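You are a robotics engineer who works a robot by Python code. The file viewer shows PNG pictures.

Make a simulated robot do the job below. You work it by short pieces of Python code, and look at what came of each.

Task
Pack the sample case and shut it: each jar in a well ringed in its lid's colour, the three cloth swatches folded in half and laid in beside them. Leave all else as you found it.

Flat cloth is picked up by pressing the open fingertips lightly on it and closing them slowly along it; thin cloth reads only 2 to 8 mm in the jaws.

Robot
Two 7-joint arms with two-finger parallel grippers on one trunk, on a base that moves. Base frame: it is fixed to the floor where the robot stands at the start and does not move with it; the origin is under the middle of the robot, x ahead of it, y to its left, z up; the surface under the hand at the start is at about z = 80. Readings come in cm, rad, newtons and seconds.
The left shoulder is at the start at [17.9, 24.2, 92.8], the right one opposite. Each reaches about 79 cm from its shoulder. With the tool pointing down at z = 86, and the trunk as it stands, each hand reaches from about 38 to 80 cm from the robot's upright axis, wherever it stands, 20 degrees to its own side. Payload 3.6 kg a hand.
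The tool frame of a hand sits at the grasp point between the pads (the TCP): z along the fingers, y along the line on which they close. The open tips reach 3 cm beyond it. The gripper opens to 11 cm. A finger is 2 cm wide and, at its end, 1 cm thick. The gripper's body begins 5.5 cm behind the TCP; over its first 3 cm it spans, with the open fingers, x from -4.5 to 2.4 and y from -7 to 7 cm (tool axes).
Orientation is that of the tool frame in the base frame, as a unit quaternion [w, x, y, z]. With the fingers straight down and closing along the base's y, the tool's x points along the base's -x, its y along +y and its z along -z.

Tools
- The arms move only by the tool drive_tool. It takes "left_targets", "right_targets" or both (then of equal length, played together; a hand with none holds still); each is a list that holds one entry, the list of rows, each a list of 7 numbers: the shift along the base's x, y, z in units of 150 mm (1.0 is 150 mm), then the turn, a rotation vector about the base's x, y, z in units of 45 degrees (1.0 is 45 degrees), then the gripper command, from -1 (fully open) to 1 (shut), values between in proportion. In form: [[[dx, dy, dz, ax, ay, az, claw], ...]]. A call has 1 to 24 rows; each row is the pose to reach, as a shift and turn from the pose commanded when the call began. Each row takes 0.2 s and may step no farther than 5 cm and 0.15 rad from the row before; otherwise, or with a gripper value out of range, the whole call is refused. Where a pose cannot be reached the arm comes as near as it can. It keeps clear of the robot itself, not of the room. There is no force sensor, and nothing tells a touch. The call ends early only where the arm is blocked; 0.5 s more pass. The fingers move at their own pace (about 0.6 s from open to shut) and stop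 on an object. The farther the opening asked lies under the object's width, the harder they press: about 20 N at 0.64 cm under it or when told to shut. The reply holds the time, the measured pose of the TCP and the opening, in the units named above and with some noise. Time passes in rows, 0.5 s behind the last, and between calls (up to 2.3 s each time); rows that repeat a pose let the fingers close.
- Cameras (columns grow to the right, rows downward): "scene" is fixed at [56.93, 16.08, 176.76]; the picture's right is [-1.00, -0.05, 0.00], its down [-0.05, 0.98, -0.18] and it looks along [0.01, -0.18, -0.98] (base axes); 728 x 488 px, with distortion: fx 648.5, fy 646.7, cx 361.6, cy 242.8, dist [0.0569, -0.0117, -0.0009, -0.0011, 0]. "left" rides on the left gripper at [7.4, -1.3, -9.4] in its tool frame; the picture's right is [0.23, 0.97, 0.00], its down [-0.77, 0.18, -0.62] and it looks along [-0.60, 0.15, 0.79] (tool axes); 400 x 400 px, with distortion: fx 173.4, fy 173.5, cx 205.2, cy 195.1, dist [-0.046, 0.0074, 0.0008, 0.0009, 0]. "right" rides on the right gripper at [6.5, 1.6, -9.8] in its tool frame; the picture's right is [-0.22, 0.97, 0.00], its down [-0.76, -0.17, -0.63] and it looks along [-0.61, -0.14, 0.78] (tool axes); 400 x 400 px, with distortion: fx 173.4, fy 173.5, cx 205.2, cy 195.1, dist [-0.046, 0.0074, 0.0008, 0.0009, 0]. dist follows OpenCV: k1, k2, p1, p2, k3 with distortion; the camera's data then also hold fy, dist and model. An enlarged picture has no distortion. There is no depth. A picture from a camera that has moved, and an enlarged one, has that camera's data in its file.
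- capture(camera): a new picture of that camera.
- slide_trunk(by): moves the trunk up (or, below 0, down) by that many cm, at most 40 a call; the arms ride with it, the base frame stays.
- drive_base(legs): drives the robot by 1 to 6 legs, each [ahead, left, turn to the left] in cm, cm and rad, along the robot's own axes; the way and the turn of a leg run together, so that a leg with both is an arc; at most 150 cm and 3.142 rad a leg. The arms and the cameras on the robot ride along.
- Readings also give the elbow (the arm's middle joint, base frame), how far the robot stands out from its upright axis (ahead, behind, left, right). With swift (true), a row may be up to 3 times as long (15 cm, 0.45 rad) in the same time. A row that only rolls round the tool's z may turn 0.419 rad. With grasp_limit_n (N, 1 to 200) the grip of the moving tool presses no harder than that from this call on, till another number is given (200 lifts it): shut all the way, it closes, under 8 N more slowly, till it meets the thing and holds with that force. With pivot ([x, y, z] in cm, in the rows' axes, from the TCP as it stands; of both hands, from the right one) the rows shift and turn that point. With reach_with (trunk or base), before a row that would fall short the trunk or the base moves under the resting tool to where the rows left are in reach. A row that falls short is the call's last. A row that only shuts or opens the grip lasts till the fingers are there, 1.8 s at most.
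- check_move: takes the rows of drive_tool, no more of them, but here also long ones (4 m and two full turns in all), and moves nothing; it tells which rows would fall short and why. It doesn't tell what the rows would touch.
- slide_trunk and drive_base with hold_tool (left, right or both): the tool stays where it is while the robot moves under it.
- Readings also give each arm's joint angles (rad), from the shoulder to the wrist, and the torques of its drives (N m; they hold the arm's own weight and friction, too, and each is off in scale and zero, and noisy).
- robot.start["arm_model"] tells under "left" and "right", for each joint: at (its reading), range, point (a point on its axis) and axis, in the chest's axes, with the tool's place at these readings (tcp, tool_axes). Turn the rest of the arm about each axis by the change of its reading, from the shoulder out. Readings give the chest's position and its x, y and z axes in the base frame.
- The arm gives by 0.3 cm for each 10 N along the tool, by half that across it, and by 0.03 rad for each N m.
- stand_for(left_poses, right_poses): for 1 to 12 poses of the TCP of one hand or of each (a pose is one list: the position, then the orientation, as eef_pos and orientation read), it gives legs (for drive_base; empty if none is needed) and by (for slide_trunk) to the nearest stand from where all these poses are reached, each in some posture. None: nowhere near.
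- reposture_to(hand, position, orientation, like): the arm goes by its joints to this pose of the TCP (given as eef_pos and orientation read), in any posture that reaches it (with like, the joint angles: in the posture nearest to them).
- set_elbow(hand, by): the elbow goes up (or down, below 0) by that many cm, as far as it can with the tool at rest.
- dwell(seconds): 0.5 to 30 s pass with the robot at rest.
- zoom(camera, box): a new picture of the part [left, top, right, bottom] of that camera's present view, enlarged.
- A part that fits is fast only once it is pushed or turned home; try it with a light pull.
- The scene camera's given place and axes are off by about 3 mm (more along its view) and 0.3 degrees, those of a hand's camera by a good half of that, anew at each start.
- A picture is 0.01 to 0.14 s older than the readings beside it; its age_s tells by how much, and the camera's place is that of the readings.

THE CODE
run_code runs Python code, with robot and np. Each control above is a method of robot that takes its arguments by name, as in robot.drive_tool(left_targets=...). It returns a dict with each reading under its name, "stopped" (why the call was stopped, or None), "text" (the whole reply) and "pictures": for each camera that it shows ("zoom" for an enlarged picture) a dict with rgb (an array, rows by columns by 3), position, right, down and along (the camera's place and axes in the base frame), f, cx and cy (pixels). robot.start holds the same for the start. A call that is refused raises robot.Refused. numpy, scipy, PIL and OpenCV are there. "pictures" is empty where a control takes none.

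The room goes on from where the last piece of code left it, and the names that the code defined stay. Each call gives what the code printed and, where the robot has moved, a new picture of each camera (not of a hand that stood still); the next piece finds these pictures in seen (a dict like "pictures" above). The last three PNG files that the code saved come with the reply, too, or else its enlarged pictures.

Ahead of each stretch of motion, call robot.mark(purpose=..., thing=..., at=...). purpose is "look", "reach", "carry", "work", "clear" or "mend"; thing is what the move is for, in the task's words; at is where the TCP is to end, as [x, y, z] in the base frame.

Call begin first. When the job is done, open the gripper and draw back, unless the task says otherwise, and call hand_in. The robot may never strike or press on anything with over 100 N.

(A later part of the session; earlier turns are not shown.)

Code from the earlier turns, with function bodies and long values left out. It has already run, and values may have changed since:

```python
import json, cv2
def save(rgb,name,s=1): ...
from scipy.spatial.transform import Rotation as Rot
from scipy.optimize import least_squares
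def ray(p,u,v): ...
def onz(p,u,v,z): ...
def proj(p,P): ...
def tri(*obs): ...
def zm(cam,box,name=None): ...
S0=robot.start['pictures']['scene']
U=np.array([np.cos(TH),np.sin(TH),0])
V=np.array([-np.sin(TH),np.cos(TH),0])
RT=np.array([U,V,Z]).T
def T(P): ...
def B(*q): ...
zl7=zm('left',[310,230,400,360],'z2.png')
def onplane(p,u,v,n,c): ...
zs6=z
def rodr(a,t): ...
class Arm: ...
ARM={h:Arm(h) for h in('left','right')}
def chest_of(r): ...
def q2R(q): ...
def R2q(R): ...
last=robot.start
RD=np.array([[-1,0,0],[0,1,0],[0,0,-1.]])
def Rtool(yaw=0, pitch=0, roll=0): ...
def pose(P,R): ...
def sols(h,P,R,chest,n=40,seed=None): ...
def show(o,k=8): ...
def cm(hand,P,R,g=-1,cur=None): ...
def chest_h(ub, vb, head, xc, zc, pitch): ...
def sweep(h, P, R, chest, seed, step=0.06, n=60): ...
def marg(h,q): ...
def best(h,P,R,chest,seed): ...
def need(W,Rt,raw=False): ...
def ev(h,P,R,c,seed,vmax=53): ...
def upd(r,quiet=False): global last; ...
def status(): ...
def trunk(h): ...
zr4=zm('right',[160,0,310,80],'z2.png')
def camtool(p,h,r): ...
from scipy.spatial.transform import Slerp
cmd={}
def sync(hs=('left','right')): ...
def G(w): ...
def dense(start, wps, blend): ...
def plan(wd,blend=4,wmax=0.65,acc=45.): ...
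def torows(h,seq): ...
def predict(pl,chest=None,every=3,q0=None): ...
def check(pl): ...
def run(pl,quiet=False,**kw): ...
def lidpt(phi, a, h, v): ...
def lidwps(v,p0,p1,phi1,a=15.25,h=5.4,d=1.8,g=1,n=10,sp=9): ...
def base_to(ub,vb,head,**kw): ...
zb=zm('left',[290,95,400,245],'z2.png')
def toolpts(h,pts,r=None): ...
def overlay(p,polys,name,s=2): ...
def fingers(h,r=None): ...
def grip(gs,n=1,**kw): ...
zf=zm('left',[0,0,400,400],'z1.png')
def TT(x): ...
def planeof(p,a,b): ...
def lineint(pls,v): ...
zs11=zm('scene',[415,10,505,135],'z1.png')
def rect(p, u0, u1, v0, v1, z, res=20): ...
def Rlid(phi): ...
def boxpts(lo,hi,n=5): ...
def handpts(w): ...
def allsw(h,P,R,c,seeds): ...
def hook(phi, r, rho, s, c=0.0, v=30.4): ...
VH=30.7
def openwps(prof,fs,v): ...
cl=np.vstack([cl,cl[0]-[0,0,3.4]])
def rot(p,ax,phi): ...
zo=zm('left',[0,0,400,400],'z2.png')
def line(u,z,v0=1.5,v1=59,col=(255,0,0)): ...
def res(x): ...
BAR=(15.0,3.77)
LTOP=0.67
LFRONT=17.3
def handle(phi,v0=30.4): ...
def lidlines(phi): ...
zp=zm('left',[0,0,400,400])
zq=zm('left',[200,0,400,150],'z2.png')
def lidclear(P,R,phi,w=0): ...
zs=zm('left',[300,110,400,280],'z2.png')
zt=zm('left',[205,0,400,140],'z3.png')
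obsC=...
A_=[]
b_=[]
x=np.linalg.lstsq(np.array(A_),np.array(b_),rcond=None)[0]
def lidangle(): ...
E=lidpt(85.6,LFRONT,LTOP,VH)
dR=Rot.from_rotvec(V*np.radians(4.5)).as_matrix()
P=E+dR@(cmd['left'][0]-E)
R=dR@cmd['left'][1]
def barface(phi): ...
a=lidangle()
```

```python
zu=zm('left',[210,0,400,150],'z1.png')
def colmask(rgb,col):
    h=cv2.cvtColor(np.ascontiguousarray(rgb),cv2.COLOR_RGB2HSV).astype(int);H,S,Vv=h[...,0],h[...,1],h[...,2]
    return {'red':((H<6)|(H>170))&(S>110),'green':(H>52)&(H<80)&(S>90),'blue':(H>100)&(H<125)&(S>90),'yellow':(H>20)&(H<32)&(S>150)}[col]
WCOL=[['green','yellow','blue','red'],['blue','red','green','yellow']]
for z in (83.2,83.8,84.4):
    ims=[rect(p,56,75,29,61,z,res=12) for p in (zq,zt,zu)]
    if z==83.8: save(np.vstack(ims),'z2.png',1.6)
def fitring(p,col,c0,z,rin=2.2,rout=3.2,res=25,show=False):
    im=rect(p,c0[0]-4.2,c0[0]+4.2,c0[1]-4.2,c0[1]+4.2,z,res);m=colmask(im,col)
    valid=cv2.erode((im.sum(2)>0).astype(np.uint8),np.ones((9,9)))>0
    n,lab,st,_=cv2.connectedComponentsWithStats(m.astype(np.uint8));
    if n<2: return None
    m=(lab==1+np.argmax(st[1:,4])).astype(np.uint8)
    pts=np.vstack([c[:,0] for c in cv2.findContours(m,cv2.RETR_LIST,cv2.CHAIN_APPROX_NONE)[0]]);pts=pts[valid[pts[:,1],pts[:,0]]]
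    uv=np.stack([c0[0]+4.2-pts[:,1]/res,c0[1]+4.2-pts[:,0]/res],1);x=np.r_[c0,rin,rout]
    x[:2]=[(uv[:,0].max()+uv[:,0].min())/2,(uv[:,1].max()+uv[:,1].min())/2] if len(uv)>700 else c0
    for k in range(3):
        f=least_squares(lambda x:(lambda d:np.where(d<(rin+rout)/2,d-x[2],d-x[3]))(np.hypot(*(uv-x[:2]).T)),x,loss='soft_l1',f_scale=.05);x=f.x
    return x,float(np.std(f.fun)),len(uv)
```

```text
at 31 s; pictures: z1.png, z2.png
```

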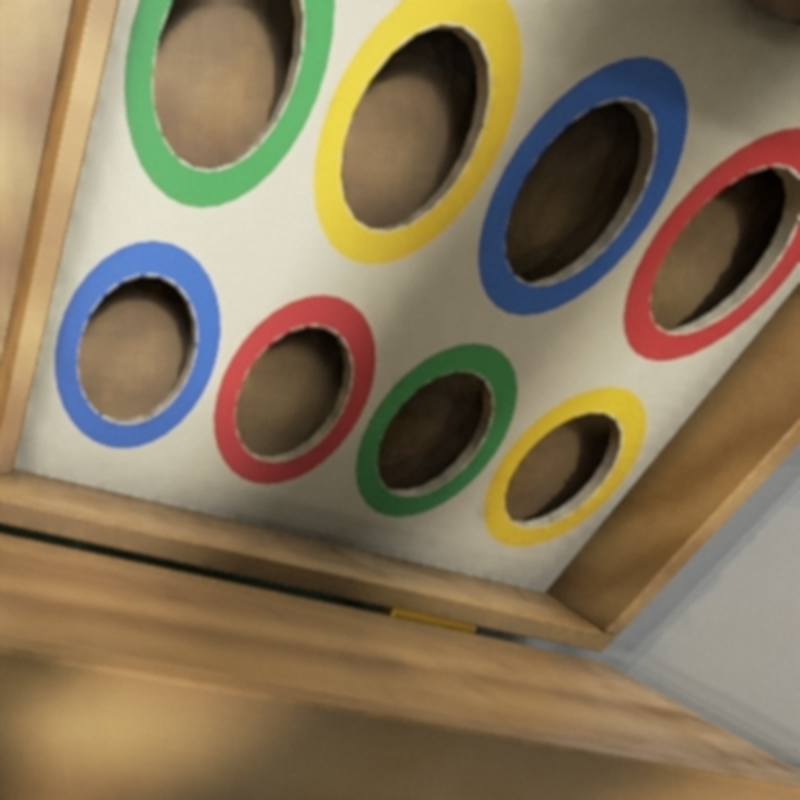

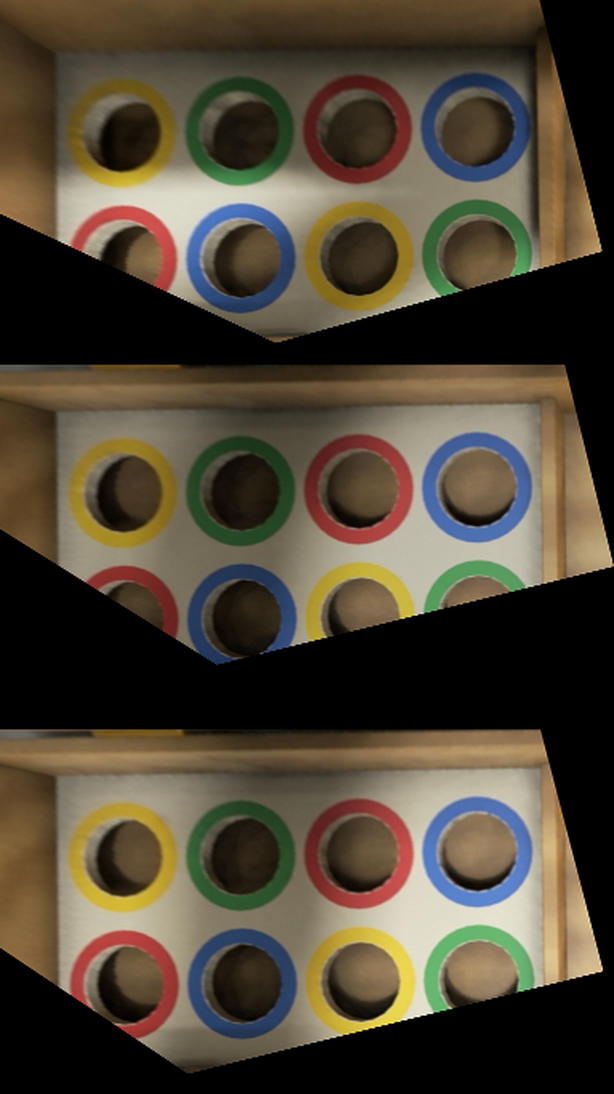

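```python
W0={(i,j):np.array([61.8+6.6*i,36.1+6.15*j]) for i in(0,1) for j in range(4)}
for z in (83.0,83.4,83.8):
    print('z',z)
    for (i,j) in [(1,0),(1,1),(1,2),(1,3),(0,1),(0,2)]:
        print('  ',i,j,' '.join(str(fitring(p,WCOL[i][j],W0[i,j],z,2.1,2.85)[0]) for p in (zq,zt,zu)))
zj1=zm('scene',[245,115,375,205],'z1.png');zj2=zm('scene',[250,200,380,295],'z2.png')
zj3=zm('right',[230,160,400,260],'z3.png')
```

```text
z 83.0
   1 0 [68.93 36.58  2.21  2.88] [68.74 36.41  2.22  2.89] [68.73 36.39  2.22  2.88]
   1 1 [68.83 42.96  2.19  2.88] [68.65 42.77  2.19  2.89] [68.64 42.74  2.19  2.89]
   1 2 [68.72 49.33  2.24  2.83] [68.54 49.1   2.22  2.84] [68.53 49.07  2.22  2.83]
   1 3 [68.65 55.74  2.15  2.87] [68.45 55.43  2.17  2.86] [68.45 55.4   2.18  2.85]
   0 1 [61.96 42.9   2.18  2.91] [61.79 42.68  2.23  2.86] [61.77 42.66  2.23  2.87]
   0 2 [61.85 49.26  2.22  2.89] [61.7  49.03  2.2   2.86] [61.67 48.99  2.2   2.87]
z 83.4
   1 0 [68.68 36.43  2.17  2.83] [68.69 36.3   2.19  2.85] [68.69 36.28  2.19  2.84]
   1 1 [68.57 42.69  2.15  2.83] [68.6  42.56  2.16  2.85] [68.6  42.54  2.16  2.85]
   1 2 [68.47 48.95  2.2   2.78] [68.5  48.81  2.19  2.8 ] [68.5  48.79  2.19  2.79]
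   1 3 [68.4  55.25  2.11  2.82] [68.41 55.05  2.14  2.82] [68.41 55.04  2.14  2.81]
   0 1 [61.83 42.63  2.14  2.86] [61.83 42.48  2.2   2.82] [61.82 42.46  2.2   2.83]
   0 2 [61.72 48.88  2.18  2.84] [61.75 48.74  2.17  2.82] [61.73 48.71  2.17  2.83]
z 83.8
   1 0 [68.42 36.27  2.13  2.78] [68.64 36.18  2.16  2.81] [68.65 36.16  2.16  2.8 ]
   1 1 [68.32 42.42  2.11  2.77] [68.55 42.36  2.13  2.81] [68.56 42.35  2.13  2.81]
   1 2 [68.22 48.57  2.16  2.73] [68.45 48.52  2.16  2.76] [68.46 48.51  2.17  2.75]
   1 3 [68.15 54.75  2.08  2.77] [68.36 54.67  2.11  2.78] [68.38 54.67  2.12  2.77]
   0 1 [61.7  42.36  2.1   2.81] [61.88 42.28  2.17  2.78] [61.88 42.27  2.17  2.79]
   0 2 [61.59 48.5   2.14  2.79] [61.8  48.45  2.13  2.78] [61.78 48.43  2.14  2.79]
at 31 s; pictures: z1.png, z2.png, z3.png
```

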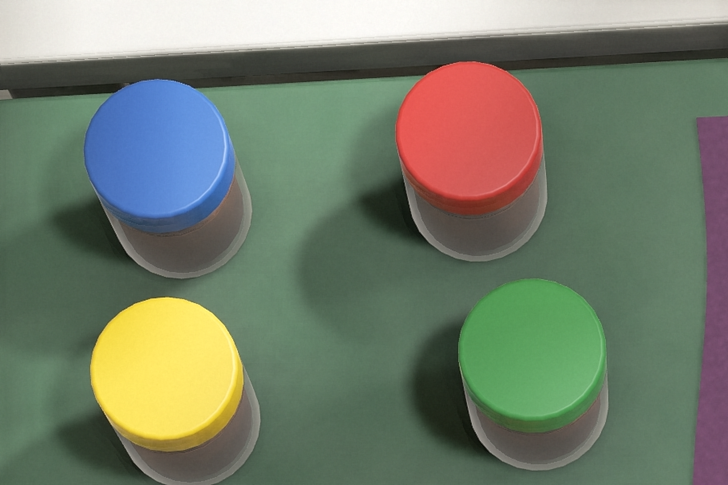

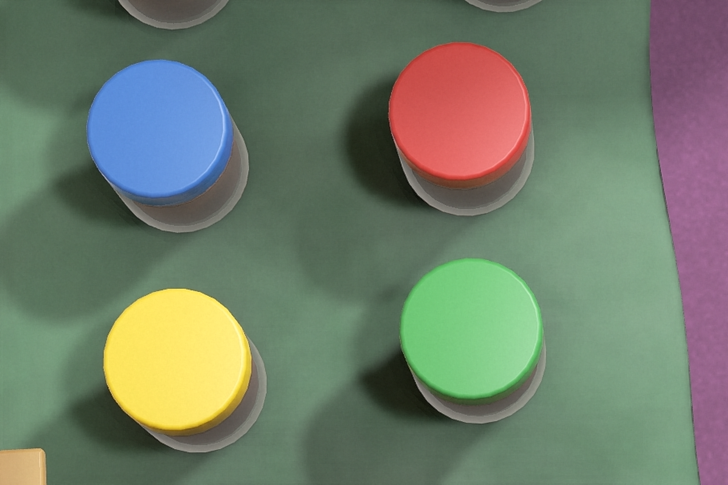

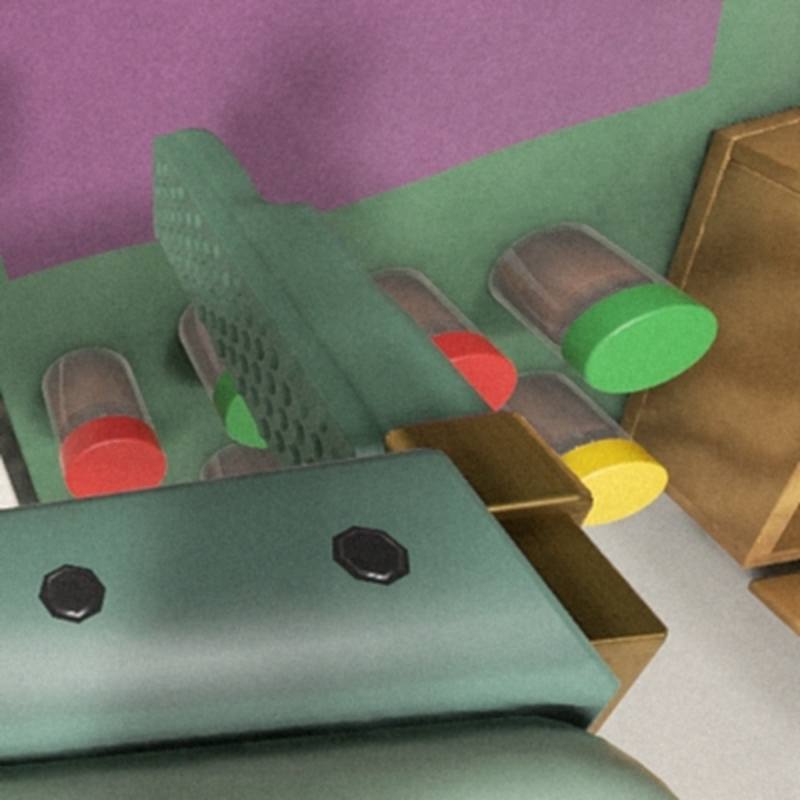

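```python
def circ(c,r,z,n=72): a=np.linspace(0,2*np.pi,n+1);return B(np.stack([c[0]+r*np.cos(a),c[1]+r*np.sin(a),np.full(n+1,z)],1))
def sil(p,c,r,z0,z1):
    uv=proj(p,np.vstack([circ(c,r,z0,48),circ(c,r,z1,48)])).astype(np.float32);return cv2.convexHull(uv)
def lidcontour(p,col,seed):
    m=colmask(p['rgb'],col)
    if col=='green':
        h=cv2.cvtColor(np.ascontiguousarray(p['rgb']),cv2.COLOR_RGB2HSV).astype(int);m=m&(h[...,1]>105)
    m=cv2.morphologyEx(m.astype(np.uint8),cv2.MORPH_CLOSE,np.ones((5,5)));n,lab=cv2.connectedComponents(m)
    l=lab[int(seed[1]),int(seed[0])]
    if l==0: return None
    return max(cv2.findContours((lab==l).astype(np.uint8),cv2.RETR_EXTERNAL,cv2.CHAIN_APPROX_NONE)[0],key=len)[:,0].astype(float)
def fitlid(p,cont,x0,z1,hl=1.2,r=None):
    def f(x):
        H=sil(p,x[:2],x[2] if r is None else r,z1-hl,z1);return np.array([cv2.pointPolygonTest(H,(float(a),float(b)),True)-.5 for a,b in cont[::3]])
    o=least_squares(f,list(x0)+([1.95] if r is None else []),diff_step=1e-4,loss='soft_l1',x_scale=.1);return o.x,round(float(np.std(o.fun)),2)
JAR={}
for nm,col,p,sd in [('b0','blue',zj1,(155,150)),('r0','red',zj1,(468,130)),('y0','yellow',zj1,(165,370)),('g0','green',zj1,(532,345)),('b1','blue',zj2,(158,128)),('r1','red',zj2,(459,110)),('y1','yellow',zj2,(177,360)),('g1','green',zj2,(470,328))]:
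    ct=lidcontour(p,col,sd);x,e=fitlid(p,ct,T(onz(p,*sd,85.9))[:2],85.9);JAR[nm]=x[:2];print(nm,x,e)
overlay(zj1,[(circ(JAR[k],1.92,z),(255,255,255)) for k in ('b0','r0','y0','g0') for z in(80.1,85.9)],'z1.png',2)
overlay(zj3,[(circ(JAR[k],1.92,z),(255,255,255)) for k in ('r0','r1','y1','g1') for z in(80.1,84.7,85.9)],'z2.png',3)
```

```text
b0 [ 69.8  -22.21   1.98] 0.57
r0 [ 61.31 -22.27   1.97] 1.52
y0 [ 69.89 -16.02   1.88] 19.38
g0 [ 59.89 -16.08   1.91] 2.0
b1 [69.74 -9.85  1.98] 1.76
r1 [61.25 -9.92  1.95] 1.92
Traceback (most recent call last):
  File "code52", line 19, in <module>
    ct=lidcontour(p,col,sd);x,e=fitlid(p,ct,T(onz(p,*sd,85.9))[:2],85.9);JAR[nm]=x[:2];print(nm,x,e)
                                ~~~~~~^^^^^^^^^^^^^^^^^^^^^^^^^^^^^^^^^^
  File "code52", line 16, in fitlid
    o=least_squares(f,list(x0)+([1.95] if r is None else []),diff_step=1e-4,loss='soft_l1',x_scale=.1);return o.x,round(float(np.std(o.fun)),2)
  File "code52", line 15, in f
    H=sil(p,x[:2],x[2] if r is None else r,z1-hl,z1);return np.array([cv2.pointPolygonTest(H,(float(a),float(b)),True)-.5 for a,b in cont[::3]])
                                                                                                                                     ~~~~^^^^^
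TypeError: 'NoneType' object is not subscriptable
at 31 s; pictures: none, as the robot has not moved
```

```python
def lidmask(rgb,col):
    g=rgb.astype(float)+1;R_,G_,B_=g[...,0],g[...,1],g[...,2]
    return {'red':(R_>1.75*G_)&(R_>1.7*B_),'green':(G_>1.5*R_)&(G_>1.27*B_),'blue':(B_>1.45*R_)&(B_>1.2*G_),'yellow':(G_>1.55*B_)&(R_>G_*.98)&(G_>.74*R_)}[col]
def lidcontour(p,col,seed):
    m=cv2.morphologyEx(lidmask(p['rgb'],col).astype(np.uint8),cv2.MORPH_CLOSE,np.ones((5,5)));m=cv2.morphologyEx(m,cv2.MORPH_OPEN,np.ones((5,5)));n,lab=cv2.connectedComponents(m)
    l=lab[int(seed[1]),int(seed[0])]
    if l==0: return None
    return max(cv2.findContours((lab==l).astype(np.uint8),cv2.RETR_EXTERNAL,cv2.CHAIN_APPROX_NONE)[0],key=len)[:,0].astype(float)
for nm,col,p,sd in [('b0','blue',zj1,(155,150)),('r0','red',zj1,(468,130)),('y0','yellow',zj1,(165,370)),('g0','green',zj1,(532,345)),('b1','blue',zj2,(158,128)),('r1','red',zj2,(459,110)),('y1','yellow',zj2,(177,360)),('g1','green',zj2,(470,328))]:
    ct=lidcontour(p,col,sd);x,e=fitlid(p,ct,T(onz(p,*sd,85.9))[:2],85.9);JAR[nm]=x[:2];print(nm,x,e)
overlay(zj1,[(circ(JAR[k],1.94,z),(255,255,255)) for k in ('b0','r0','y0','g0') for z in(80.1,85.9)],'z1.png',2)
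overlay(zj3,[(circ(JAR[k],1.94,z),(255,255,255)) for k in ('r0','r1','y1','g1') for z in(80.1,84.7,85.9)],'z2.png',3)
```

```text
b0 [ 69.8  -22.2    1.98] 0.52
r0 [ 61.32 -22.26   1.98] 0.82
y0 [ 69.78 -16.01   2.  ] 0.47
g0 [ 59.88 -16.04   1.95] 2.46
b1 [69.75 -9.85  1.97] 1.5
r1 [61.26 -9.91  1.95] 1.46
y1 [69.45 -3.26  2.  ] 0.65
g1 [61.37 -3.75  1.87] 9.66
at 31 s; pictures: z1.png, z2.png
```

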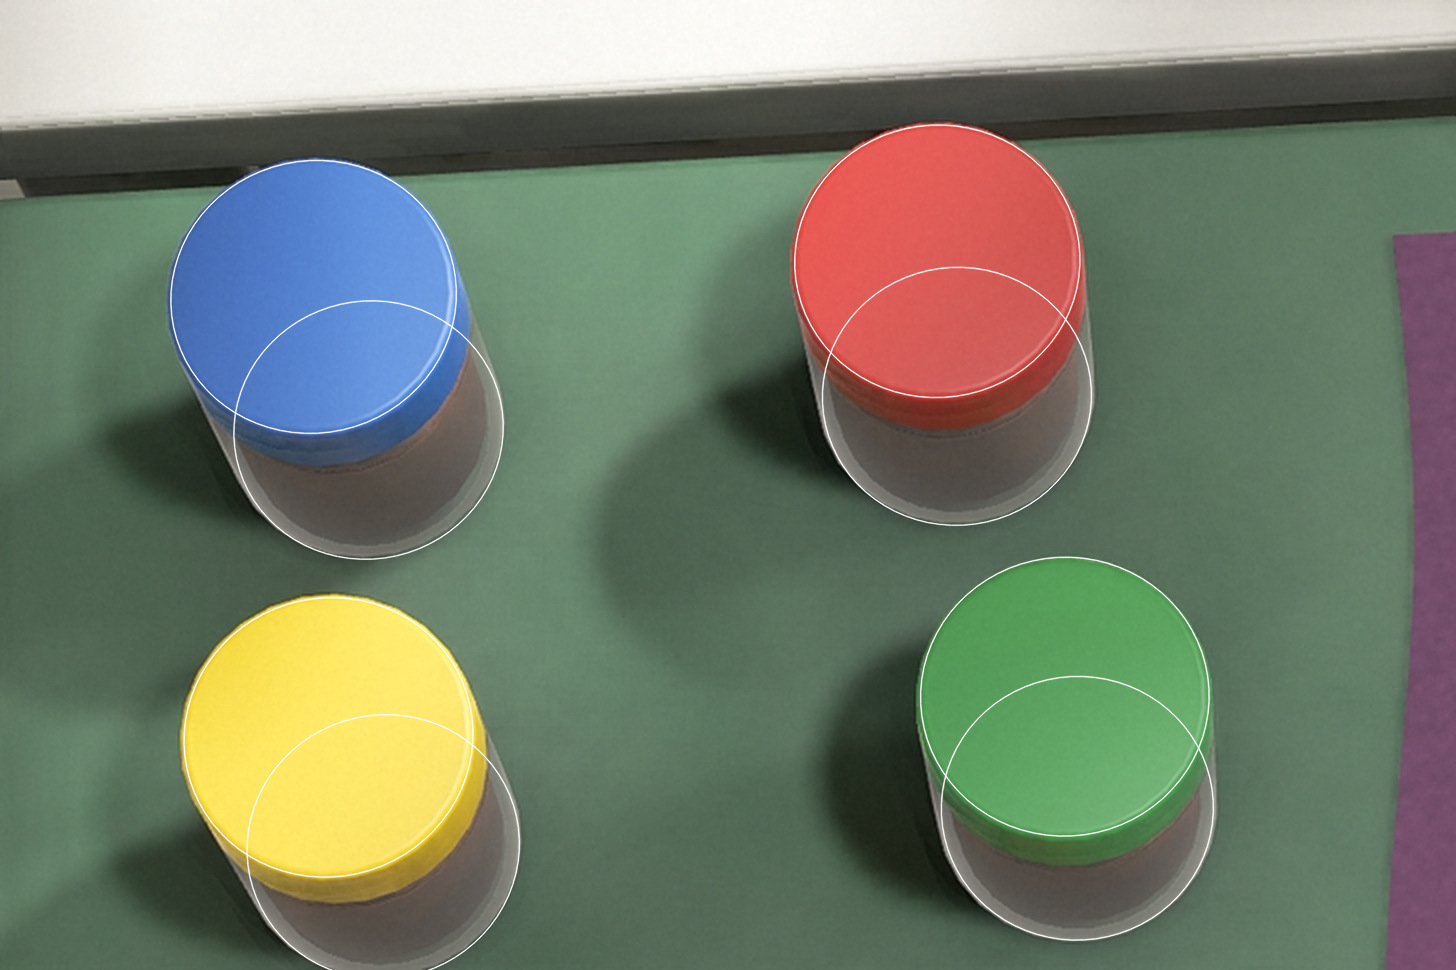

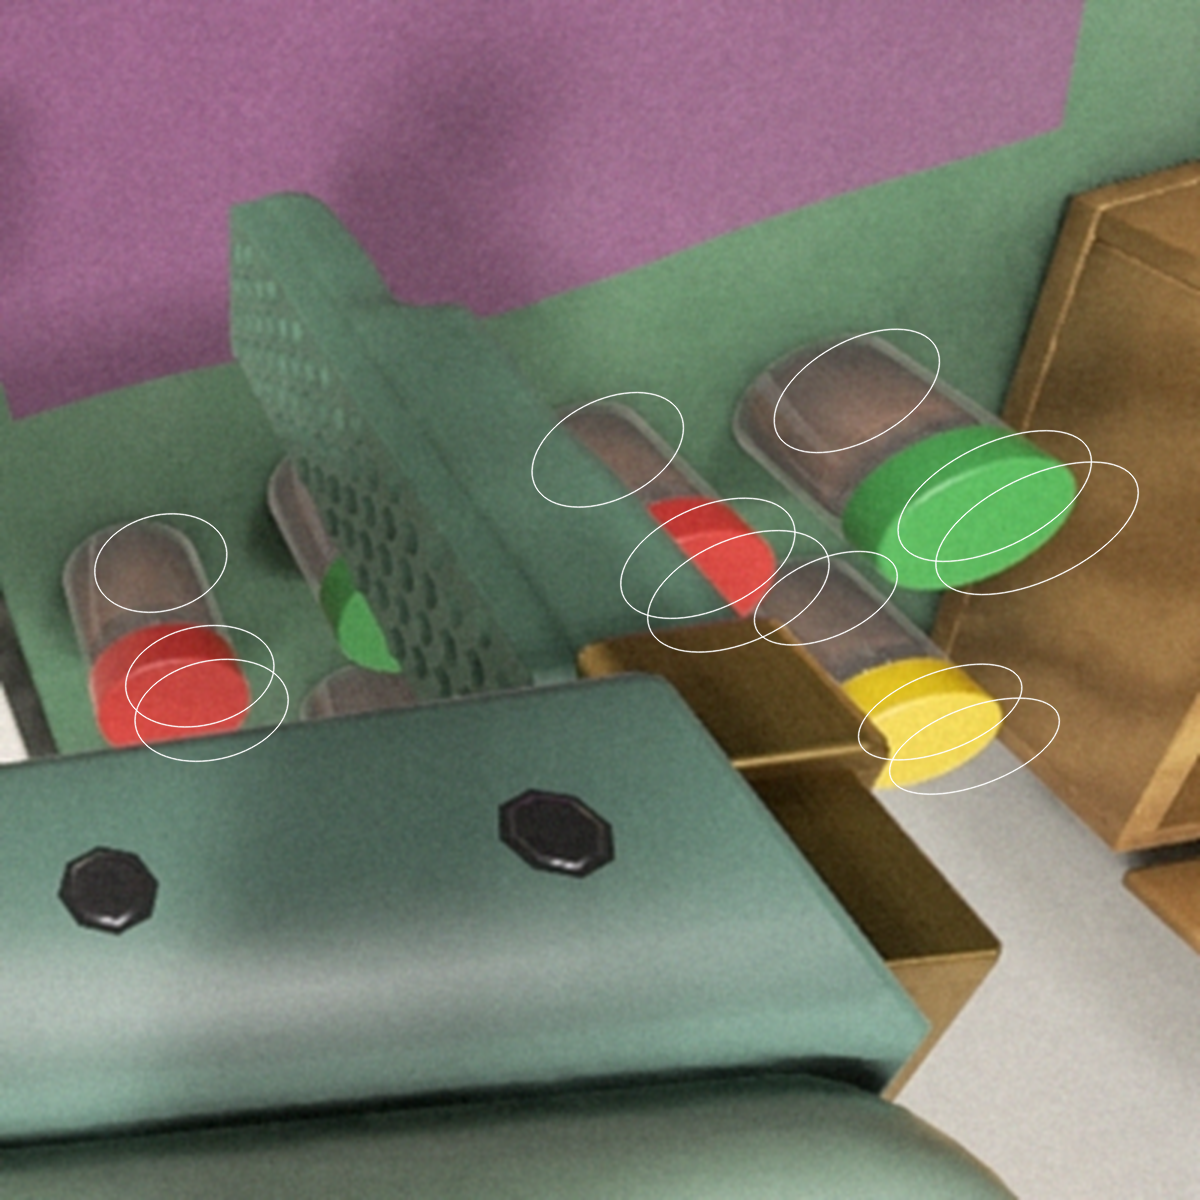

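```python
JAR['g1']=T(onz(zj2,471,328,85.9))[:2];JAR['g0']=T(onz(zj1,532,348,85.9))[:2];print(JAR['g1'],JAR['g0'])
print('cabinet corner',TT(tri((zs11,660,385),(zr4,180/2,436/2))),'table corner',TT(tri((zs11,664,414),(zr4,222/2,408/2))))
print('cabinet edge',[T(onz(zj1,300,52,z)) for z in(82,83,84)],'table edge',T(onz(zj1,300,83,80.1)))
WELL={(i,j):np.array([[61.87,68.67][i]-0.085*j,36.29+6.25*j-0.07*(1-i)]) for i in(0,1) for j in range(4)}
def Raz(psi,p): return RT@Rot.from_euler('z',psi,degrees=True).as_matrix()@Rot.from_euler('y',-p,degrees=True).as_matrix()@RD
JH=5.8;JR=1.98
def jarpose(c,zb,psi,p,gd=1.25,d=0.75):
    # TCP for a jar with its bottom at zb: the fingers' centre line meets the jar's axis gd under its top, the tips go d further
    R=Raz(psi,p);return B(c[0],c[1],zb+JH-gd)-R[:,2]*(3-d),R
SEQ=[('r1',(1,1),-30,32,32),('y1',(1,3),-22,58,35),('g1',(1,2),-25,38,32),('b1',(1,0),-28,28,32),('g0',(0,0),-35,28,30),('y0',(0,1),-32,32,30),('r0',(0,3),-40,58,30),('b0',(0,2),-36,38,32)]
def simseq(c,q,verbose=False):
    mm=9;me=0;mx=-99;prev=None;dmax=0
    for nm,w,p1,p2,p in SEQ:
        a=jarpose(JAR[nm],80.1,p1,p);b=jarpose(WELL[w],80.9,p2,p)
        pts_=[(a[0]+[0,0,7],a[1]),a,(a[0]+[0,0,10],a[1]),(B(58,18,97),Raz(0,p)),(b[0]+[0,0,7],b[1]),b,(b[0]+[0,0,7],b[1]),(B(58,18,97),Raz(0,p))]
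        for k,(P,R) in enumerate(pts_):
            if prev is None: prev=(P,R)
            n=max(1,int(np.linalg.norm(P-prev[0])/5));sl=Slerp([0,1],Rot.from_matrix([prev[1],R]))
            for t in np.linspace(0,1,n+1)[1:]:
                q,e,pts=ARM['left'].ik(prev[0]+(P-prev[0])*t,sl(t).as_matrix(),q,c);mm=min(mm,marg('left',q));me=max(me,e);mx=max(mx,T(pts[3])[1]);dmax=max(dmax,np.linalg.norm(pts[5]-pts[1]))
            prev=(P,R)
            if verbose and k in(1,5): print(nm,k,q,T(pts[3]))
            if me>1: return 'fail at %s %d'%(nm,k)
    return 'margin %.2f err %.2f elbow v %.0f reach %.1f'%(mm,me,mx,dmax)
qB=np.array(last['left_joint angles'])
for h in (30,20):
  for ub,vb,hd in [(3,-2,-35),(3,0,-35),(3,3,-45),(3,-4,-28),(5,-6,-20),(7,-8,-12)]:
    print(h,ub,vb,hd,simseq(chest_h(ub,vb,hd,*trunk(h)),np.array([1.5,.9,-1.7,1.7,1.4,-1.4,1.4])))
```

```text
[61.21 -3.68] [ 59.88 -16.03]
cabinet corner (array([ 28.94, -27.98,  79.17]), [0.31, 0.31]) table corner (array([ 28.77, -26.87,  78.75]), [0.29, 0.29])
cabinet edge [array([ 66.13, -26.21,  82.  ]), array([ 66.05, -25.83,  83.  ]), array([ 65.96, -25.45,  84.  ])] table edge [ 66.32 -25.99  80.1 ]
30 3 -2 -35 margin 0.14 err 0.02 elbow v 45 reach 54.5
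30 3 0 -35 margin 0.13 err 0.02 elbow v 47 reach 54.8
30 3 3 -45 margin 0.05 err 0.02 elbow v 47 reach 52.7
30 3 -4 -28 margin 0.03 err 0.02 elbow v 45 reach 56.0
30 5 -6 -20 margin 0.12 err 0.02 elbow v 45 reach 56.6
30 7 -8 -12 margin 0.28 err 0.02 elbow v 45 reach 57.5
20 3 -2 -35 fail at r1 3
20 3 0 -35 fail at r1 3
20 3 3 -45 fail at r1 3
20 3 -4 -28 fail at y1 3
20 5 -6 -20 margin 0.03 err 0.02 elbow v 45 reach 51.5
20 7 -8 -12 margin 0.06 err 0.02 elbow v 45 reach 52.0
at 31 s; pictures: none, as the robot has not moved
```

```python
for ub,vb,hd in [(7,-8,-12),(6,-5,-18),(3,-1,-35)]:
    print(ub,vb,hd);print(simseq(chest_h(ub,vb,hd,*trunk(30)),np.array([1.5,.9,-1.7,1.7,1.4,-1.4,1.4]),True))
```

```text
7 -8 -12
r1 1 [ 1.28  0.54 -1.72  1.7   0.95 -1.16  1.48] [ 45.7   22.46 112.13]
r1 5 [ 1.3   1.26 -1.74  1.32  1.18 -0.85  1.47] [ 34.53  40.35 118.41]
y1 1 [ 1.3   0.62 -1.71  1.51  0.95 -0.98  1.37] [ 45.34  24.77 113.16]
y1 5 [ 1.26  1.12 -1.75  0.81  1.38 -0.87  1.52] [ 37.36  37.76 116.45]
g1 1 [ 1.31  0.7  -1.79  1.82  0.91 -1.14  1.57] [ 44.58  27.07 113.7 ]
g1 5 [ 1.34  1.25 -1.83  1.12  1.33 -0.76  1.33] [ 34.96  40.08 118.51]
b1 1 [ 1.36  0.43 -1.76  1.34  1.12 -0.94  1.21] [ 47.07  18.93 113.81]
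b1 5 [ 1.4   1.22 -1.86  1.46  1.11 -0.91  1.63] [ 35.8   39.57 118.94]
g0 1 [ 1.37  0.36 -1.82  1.59  1.05 -1.12  1.46] [ 47.25  16.74 113.6 ]
g0 5 [ 1.44  1.39 -1.95  1.73  1.02 -0.97  1.77] [ 31.52  42.38 120.42]
y0 1 [ 1.39  0.24 -1.8   1.13  1.27 -0.92  1.07] [ 47.44  12.84 114.07]
y0 5 [ 1.5   1.44 -2.02  1.6   1.09 -0.85  1.63] [ 30.25  43.03 120.95]
r0 1 [ 1.41  0.17 -1.86  1.33  1.16 -0.99  1.28] [ 47.3   10.61 114.27]
r0 5 [ 1.5   1.35 -2.08  1.16  1.4  -0.85  1.64] [ 32.58  41.82 120.38]
b0 1 [ 1.4   0.05 -1.86  0.91  1.35 -0.82  0.95] [ 46.54   6.92 114.13]
b0 5 [ 1.62  1.44 -2.2   1.45  1.12 -0.74  1.59] [ 30.1   43.12 121.36]
margin 0.28 err 0.02 elbow v 45 reach 57.5
6 -5 -18
r1 1 [ 1.29  0.59 -1.73  1.71  0.95 -1.19  1.57] [ 47.53  22.66 112.51]
r1 5 [ 1.3   1.38 -1.79  1.42  1.13 -0.86  1.61] [ 35.71  42.39 119.6 ]
y1 1 [ 1.31  0.69 -1.72  1.54  0.93 -1.01  1.47] [ 47.18  25.46 113.64]
y1 5 [ 1.27  1.28 -1.82  0.99  1.33 -0.88  1.7 ] [ 37.75  40.71 118.22]
g1 1 [ 1.32  0.75 -1.79  1.84  0.9  -1.17  1.66] [ 46.64  27.35 114.06]
g1 5 [ 1.35  1.38 -1.88  1.25  1.25 -0.77  1.49] [ 35.73  42.41 119.8 ]
b1 1 [ 1.37  0.5  -1.77  1.36  1.1  -0.96  1.3 ] [ 48.62  19.55 114.14]
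b1 5 [ 1.41  1.32 -1.9   1.55  1.06 -0.94  1.76] [ 37.19  41.41 119.77]
g0 1 [ 1.38  0.41 -1.83  1.59  1.05 -1.13  1.53] [ 48.73  16.78 113.94]
g0 5 [ 1.46  1.48 -2.    1.81  0.98 -1.    1.88] [ 33.1   44.07 121.09]
y0 1 [ 1.4   0.3  -1.81  1.14  1.26 -0.93  1.15] [ 48.76  13.37 114.45]
y0 5 [ 1.54  1.55 -2.09  1.69  1.03 -0.89  1.74] [ 31.34  44.93 121.55]
r0 1 [ 1.42  0.21 -1.87  1.32  1.17 -1.    1.34] [ 48.45  10.63 114.74]
r0 5 [ 1.58  1.49 -2.18  1.29  1.33 -0.87  1.77] [ 32.96  44.16 121.31]
b0 1 [ 1.42  0.1  -1.89  0.91  1.35 -0.81  1.02] [ 47.58   7.3  114.61]
b0 5 [ 1.74  1.58 -2.31  1.55  1.05 -0.8   1.7 ] [ 30.51  45.28 121.58]
margin 0.23 err 0.02 elbow v 47 reach 56.5
3 -1 -35
r1 1 [ 1.28  0.88 -1.74  1.82  0.91 -1.19  1.73] [ 50.82  22.15 114.49]
r1 5 [ 1.35  1.7  -1.99  1.53  1.06 -0.75  1.76] [ 38.14  42.11 122.72]
y1 1 [ 1.31  1.   -1.77  1.66  0.88 -1.    1.65] [ 50.3   25.45 115.97]
y1 5 [ 1.34  1.6  -2.1   1.12  1.35 -0.74  1.83] [ 40.21  40.63 121.54]
g1 1 [ 1.34  1.03 -1.86  1.94  0.85 -1.16  1.84] [ 50.07  26.48 116.55]
g1 5 [ 1.48  1.71 -2.14  1.36  1.2  -0.67  1.61] [ 37.62  42.41 122.27]
b1 1 [ 1.41  0.81 -1.85  1.5   1.05 -0.94  1.48] [ 51.8   19.61 116.44]
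b1 5 [ 1.54  1.66 -2.13  1.65  1.   -0.89  1.87] [ 39.06  41.48 121.95]
g0 1 [ 1.44  0.69 -1.92  1.7   1.02 -1.11  1.71] [ 52.08  15.69 116.51]
g0 5 [ 1.7   1.86 -2.26  1.89  0.92 -1.01  1.91] [ 33.61  44.39 121.42]
y0 1 [ 1.48  0.61 -1.95  1.3   1.22 -0.87  1.35] [ 52.15  13.37 117.19]
y0 5 [ 1.85  1.99 -2.32  1.77  1.   -0.97  1.68] [ 30.09  45.46 119.64]
r0 1 [ 1.51  0.49 -2.    1.45  1.14 -0.95  1.54] [ 51.72   9.59 117.55]
r0 5 [ 2.01  1.98 -2.37  1.38  1.2  -1.05  1.72] [ 30.77  45.   118.04]
b0 1 [ 1.52  0.42 -2.06  1.1   1.31 -0.75  1.26] [ 51.19   7.4  117.48]
b0 5 [ 2.09  2.14 -2.36  1.63  1.01 -1.03  1.49] [ 26.75  45.42 115.51]
margin 0.14 err 0.02 elbow v 46 reach 54.2
at 31 s; pictures: none, as the robot has not moved
```

```python
print('bracket tip',T(onplane(zs6,385,366,U,78.4)),'shelf bottom at wall',T(onplane(zs6,308,198,U,77.9)),'top',T(onplane(zs6,260,125,U,77.9)))
zsh=T(onplane(zs6,308,198,U,77.9))[2];print('shelf front',T(onz(S0,383,12,zsh)))
PHI=85.1
up=Rlid(PHI)@np.array([-1.,0,0]);P,R,_=cmd['left']
GO=G(5.3)
wp=[(P+5.3*up+0.08*U,R,1,8),(B(66,27,110.2),Raz(-3,16),G(1.5),18),(B(59,19,104),Raz(-16,27),GO,20)]
pl=plan({'left':wp},blend=[1.0,4]);predict(pl)
print([min(v[0] for v in lidclear(P_,R_,PHI).values()) for P_,R_,g in pl['left']])
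if check(pl): r=run(pl,grasp_limit_n=200)
Ld=r['pictures'].get('left') or robot.capture(camera='left')['pictures']['left']
print('lid',lidangle())
zw=zm('left',[0,0,400,400],'z1.png')
```

```text
bracket tip [ 78.4  -26.63 107.48] shelf bottom at wall [ 77.9  -26.32 112.68] top [ 77.9  -26.22 114.68]
shelf front [ 54.08 -26.61 112.68]
left 11 rows; elbow vmax 47.4, min margin 0.45, max err 0.02 end q [ 1.75  0.94 -1.74  2.06  1.55 -1.41  1.45] elb [ 38.34  47.32 124.42]
[0.25, 0.32, 0.58, 1.83, 2.24, 2.88, 3.58, 4.98, 6.95, 8.37, 8.87]
check: every row is in reach
left tcp [ 58.91  18.97 104.08] z [ 0.44 -0.13 -0.89] x [-0.86  0.24 -0.46] w 5.3 elb [ 38.19  47.37 124.31] q [ 1.74  0.94 -1.73  2.07  1.55 -1.42  1.46]
right tcp [ 43.86 -27.13  96.24] z [-0.01  0.   -1.  ] x [-0.99  0.11  0.01] w 10.99 elb [ 25.61 -48.82 120.79] q [ 1.56  1.03 -1.71  2.08 -2.24  1.67 -2.57]
t 33.8 base [6.88 2.54] head -6.0 chest [ 10.63   2.43 123.6 ] pitch 6.1 trunk [-35.0, 41.3] out [53.0, 30.0, 54.0, 56.0]
left off cmd [-0.09 -0.03  0.08] [-0.0, -0.003, 0.001]
lid 85.06
at 34 s; pictures: scene, left, z1.png
```

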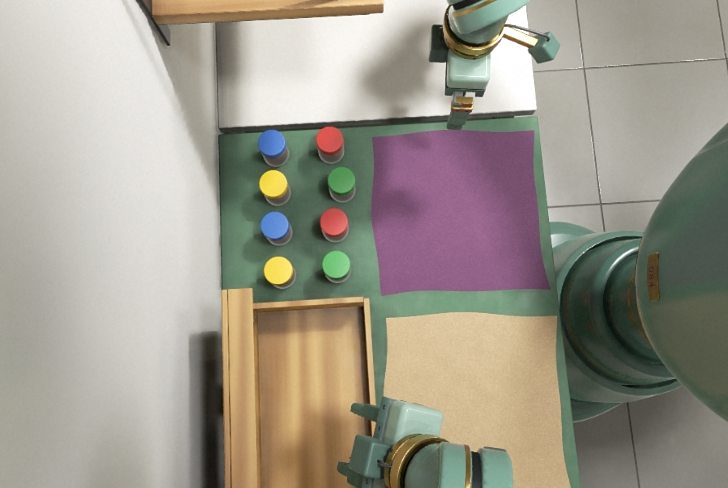

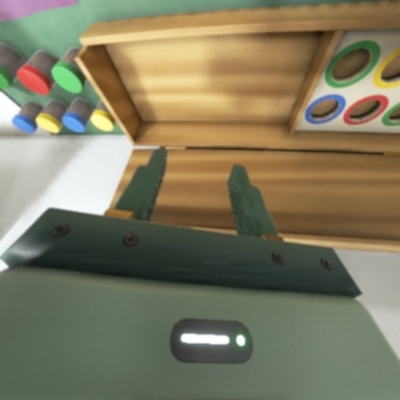

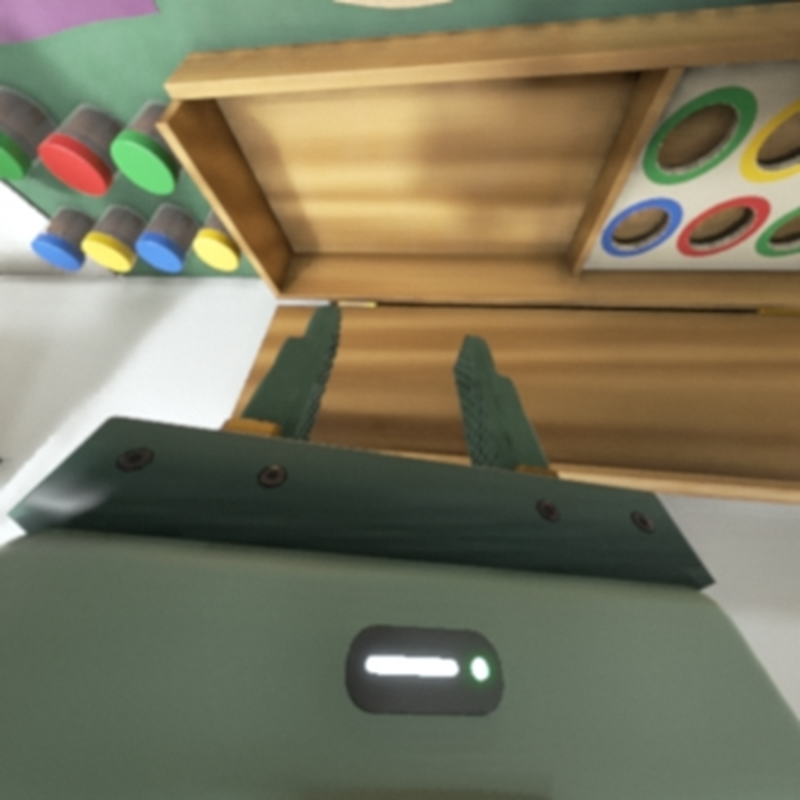

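```python
nm,w,ps1,ps2,pp=SEQ[0]
Pg,Rg=jarpose(JAR[nm],80.1,ps1,pp)
robot.mark(purpose='reach',thing='jar with a red lid',at=Pg.tolist())
r=base_to(6.9,-7,-12)
def hover(Pg,Rg): return Pg-Rg[:,2]*2.0+[0,0,2.4]
pl=plan({'left':[(hover(Pg,Rg),Rg,GO,20)]});predict(pl)
if check(pl): r=run(pl)
print('lid',lidangle())
za=zm('left',[80,20,320,260]);overlay(za,fingers('left')+[(circ(JAR[k],JR,z),(255,255,255)) for k in JAR for z in(80.1,85.9)],'z1.png',3)
```

```text
left tcp [ 60.35   4.08 104.  ] z [ 0.42 -0.17 -0.89] x [-0.83  0.33 -0.46] w 5.3 elb [ 42.72  34.42 124.28] q [ 1.74  0.94 -1.73  2.06  1.55 -1.42  1.46]
right tcp [ 40.58 -40.28  96.25] z [-0.01  0.01 -1.  ] x [-0.98  0.21  0.01] w 10.99 elb [ 20.09 -60.   120.8 ] q [ 1.56  1.03 -1.71  2.08 -2.24  1.67 -2.57]
t 35.5 base [ 6.83 -7.13] head -12.1 chest [ 10.59  -7.42 123.6 ] pitch 6.2 trunk [-35.0, 41.4] out [53.0, 31.0, 54.0, 56.0]
left 7 rows; elbow vmax 34.0, min margin 0.46, max err 0.01 end q [ 1.42  0.54 -1.79  1.8   1.05 -1.22  1.58] elb [ 46.91  23.55 115.69]
check: every row is in reach
left tcp [59.25 -8.78 90.61] z [ 0.46 -0.26 -0.85] x [-0.73  0.42 -0.53] w 5.3 elb [ 46.9   23.61 115.59] q [ 1.42  0.55 -1.79  1.81  1.06 -1.23  1.57]
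right tcp [ 40.58 -40.3   96.25] z [-0.01  0.01 -1.  ] x [-0.98  0.21  0.01] w 10.99 elb [ 20.09 -60.   120.8 ] q [ 1.56  1.03 -1.71  2.08 -2.24  1.67 -2.57]
t 37.3 base [ 6.83 -7.11] head -12.1 chest [ 10.59  -7.45 123.57] pitch 6.2 trunk [-35.0, 41.4] out [55.0, 31.0, 44.0, 56.0]
left off cmd [-0.05  0.   -0.04] [0.0, 0.002, -0.001]
lid 85.07
at 37 s; pictures: scene, right, left, z1.png
```

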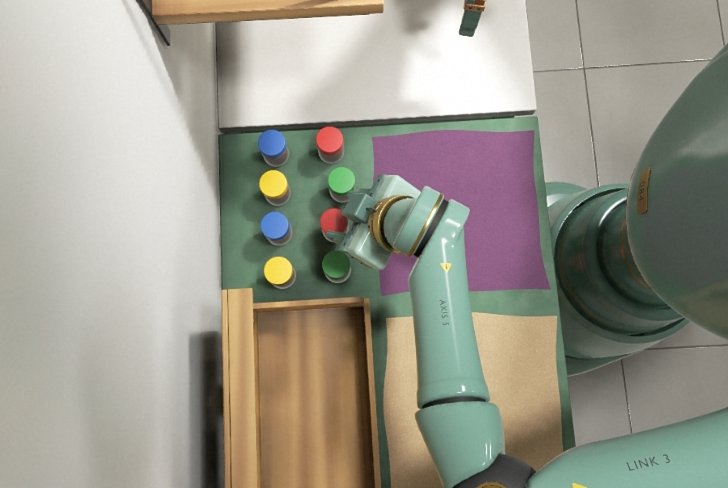

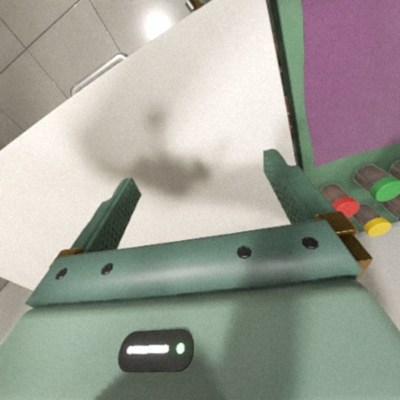

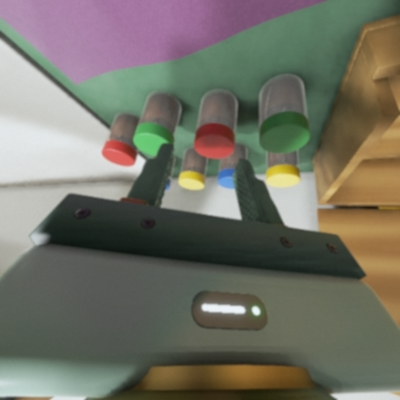

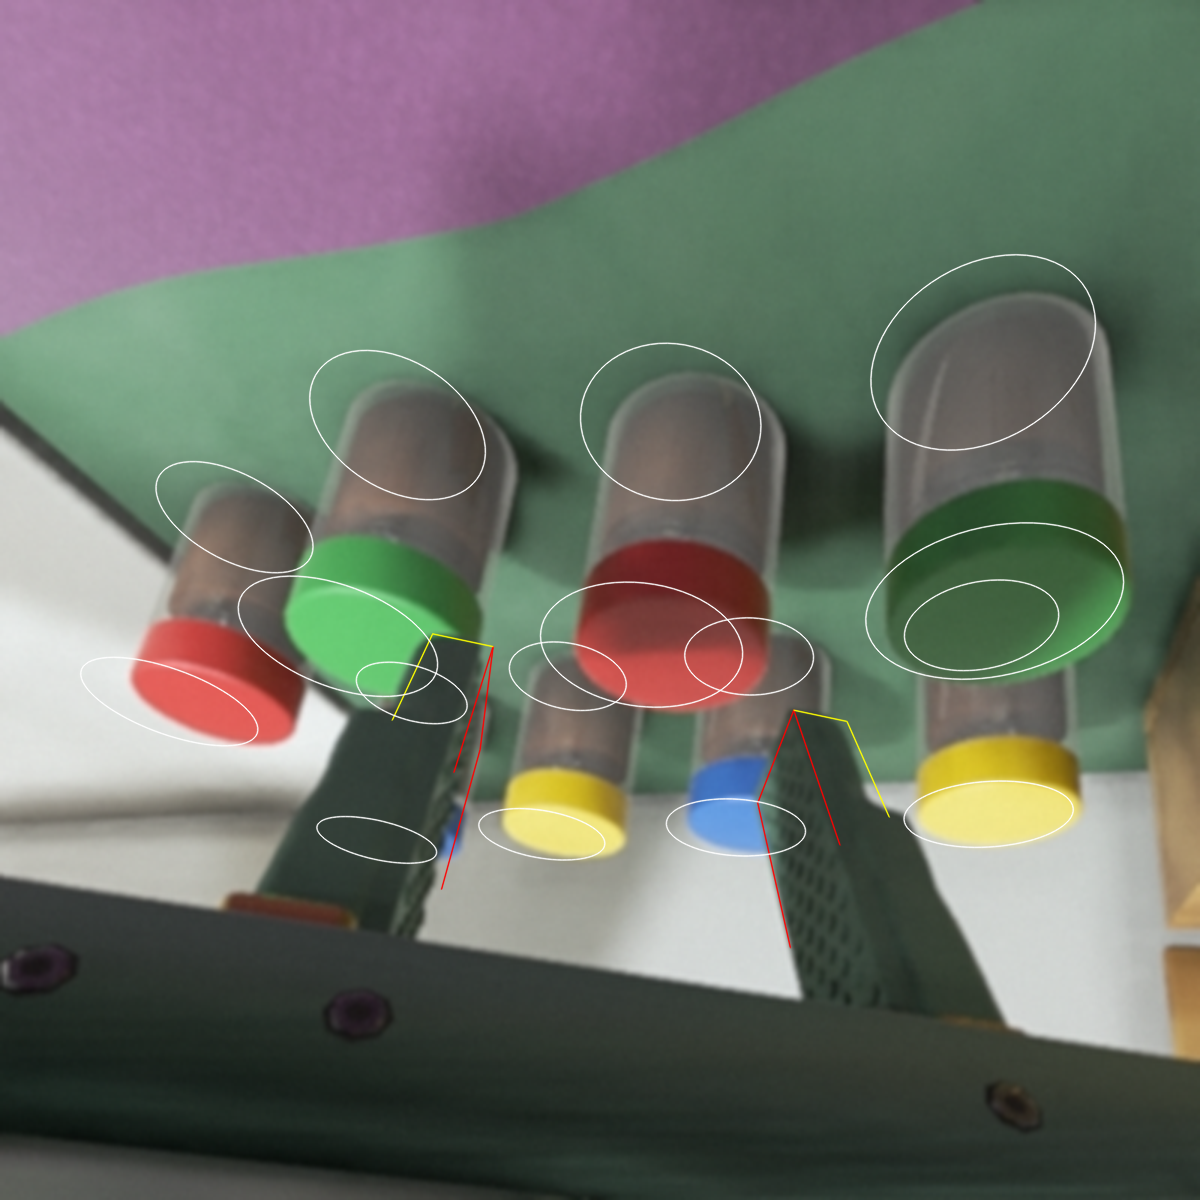

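```python
from scipy.ndimage import map_coordinates,gaussian_filter
COL={'r':'red','g':'green','b':'blue','y':'yellow'}
def chroma(rgb):
    g=rgb.astype(np.float32)+6;g=gaussian_filter(g,(0.8,0.8,0));return g/g.sum(2,keepdims=True)
def score(ch,col):
    R_,G_,B_=ch[...,0],ch[...,1],ch[...,2]
    return {'red':R_-np.maximum(G_,B_),'green':G_-np.maximum(R_,B_),'blue':B_-np.maximum(R_,G_)*.5-R_*.5,'yellow':np.minimum(R_,G_*1.1)-B_}[col]
def edges(p,S,P3,N3,rng_px,minstep,sign=1):
    # P3: model edge points, N3: their outward directions; finds where S falls (sign 1) or rises (-1) going outward
    uv=proj(p,P3);n=proj(p,P3+0.05*N3)-uv
    tg=np.gradient(uv,axis=0);nn=np.stack([tg[:,1],-tg[:,0]],1);nn/=np.linalg.norm(nn,axis=1)[:,None]+1e-9;nn*=np.sign((nn*n).sum(1))[:,None]
    ts=np.arange(-rng_px-3,rng_px+3.01,.5);xy=uv[:,None]+nn[:,None]*ts[None,:,None]
    H,W=S.shape;ins=((xy[...,0]>1)&(xy[...,0]<W-2)&(xy[...,1]>1)&(xy[...,1]<H-2)).all(1)
    v=map_coordinates(S,[xy[...,1],xy[...,0]],order=1,mode='nearest')*sign
    d=v[:,:-12]-v[:,12:];tc=ts[6:-6];g=(v[:,4:-8]-v[:,8:-4]);k=np.argmax(g*(d>minstep),1);i=np.arange(len(k));ok=ins&(d[i,k]>minstep)&(k>0)&(k<len(tc)-1)
    # half-level crossing
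    t=tc[k].copy()
    for j in np.where(ok)[0]:
        seg=v[j,k[j]:k[j]+13];m=(seg[0]+seg[-1])/2;c=np.where((seg[:-1]>=m)&(seg[1:]<m))[0]
        if len(c): c=c[np.argmin(abs(c-6))];t[j]=ts[k[j]+c]+.5*(seg[c]-m)/(seg[c]-seg[c+1])
    return ok,uv+nn*t[:,None],nn
def arc(c,r,z,a0,a1,n=24):
    a=np.linspace(a0,a1,n);d=np.stack([np.cos(a),np.sin(a),0*a],1);return B(np.array([c[0],c[1],z])+r*d),B(d)
def jarcurves(p,c,zb,r,H=JH,hl=1.3):
    cam=T(p['position']);dv=cam[:2]-c;a=np.arctan2(dv[1],dv[0]);D=np.linalg.norm(dv);h=np.arccos(min(.99,r/D))
    out=[('lid',)+arc(c,r,zb+H-hl,a-h*.9,a+h*.9),('lid',)+arc(c,r-.04,zb+H-.04,a+h*1.05,a+2*np.pi-h*1.05),('foot',)+arc(c,r,zb,a-h*.95,a+h*.95)]
    for s in(-1,1):
        d=np.array([np.cos(a+s*h),np.sin(a+s*h),0]);out.append(('lid',B(np.array([[c[0],c[1],z] for z in np.linspace(zb+H-hl+.15,zb+H-.15,8)])+r*d),B(np.tile(d,(8,1)))))
    return out
def fitjars(p,names,x0,free,ranges=(16,8,4,3),draw=None):
    # x = du,dv,dz,yaw,r,H,hl,scale
    ch=chroma(p['rgb']);SC={c:score(ch,c) for c in COL.values()};x=np.array(x0,float);m=np.mean([JAR[k] for k in names],0)
    def model(x):
        Rz=np.array([[np.cos(x[3]),-np.sin(x[3])],[np.sin(x[3]),np.cos(x[3])]])*x[7]
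        return [(k,cv) for k in names for cv in jarcurves(p,m+Rz@(JAR[k]-m)+x[:2],80.1+x[2],x[4],x[5],x[6])]
    for rg in ranges:
        E=[edges(p,SC[COL[k[0]]] if cv[0]=='lid' else SC['green'],cv[1],cv[2],rg,.05 if cv[0]=='lid' else .03,1 if cv[0]=='lid' else -1) for k,cv in model(x)]
        def f(y):
            xx=x.copy();xx[free]=y;return np.concatenate([((proj(p,cv[1])-e[1])*e[2]).sum(1)[e[0]] for (k,cv),e in zip(model(xx),E)])
        o=least_squares(f,x[free],loss='cauchy',f_scale=max(.6,rg/5));x[free]=o.x
    if draw: overlay(p,[(cv[1],(255,255,255)) for k,cv in model(x)],draw,3)
    return x,len(o.fun),round(float(np.median(abs(o.fun))),2)
np.set_printoptions(precision=3)
vis=['r0','g0','r1','g1','y0','b1','y1']
print(fitjars(za,vis,[.7,.1,-.1,0,1.95,5.8,1.3,1],[0,1,2,3,4,5,6],draw='z1.png'))
print(fitjars(za,vis,[.7,.1,-.1,0,1.95,5.8,1.3,1],[0,1,2,3,5,6,7]))
print(fitjars(za,['r1'],[.7,.1,-.1,0,1.93,5.8,1.3,1],[0,1,2]))
np.set_printoptions(precision=2)
```

```text
(array([ 0.834,  0.303, -0.195,  0.002,  1.934,  5.682,  1.351,  1.   ]), 496, 0.52)
(array([ 0.969,  0.25 , -0.32 ,  0.002,  1.95 ,  5.727,  1.361,  1.008]), 496, 0.52)
(array([ 0.801,  0.316, -0.263,  0.   ,  1.93 ,  5.8  ,  1.3  ,  1.   ]), 87, 0.49)
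at 37 s; pictures: z1.png
```

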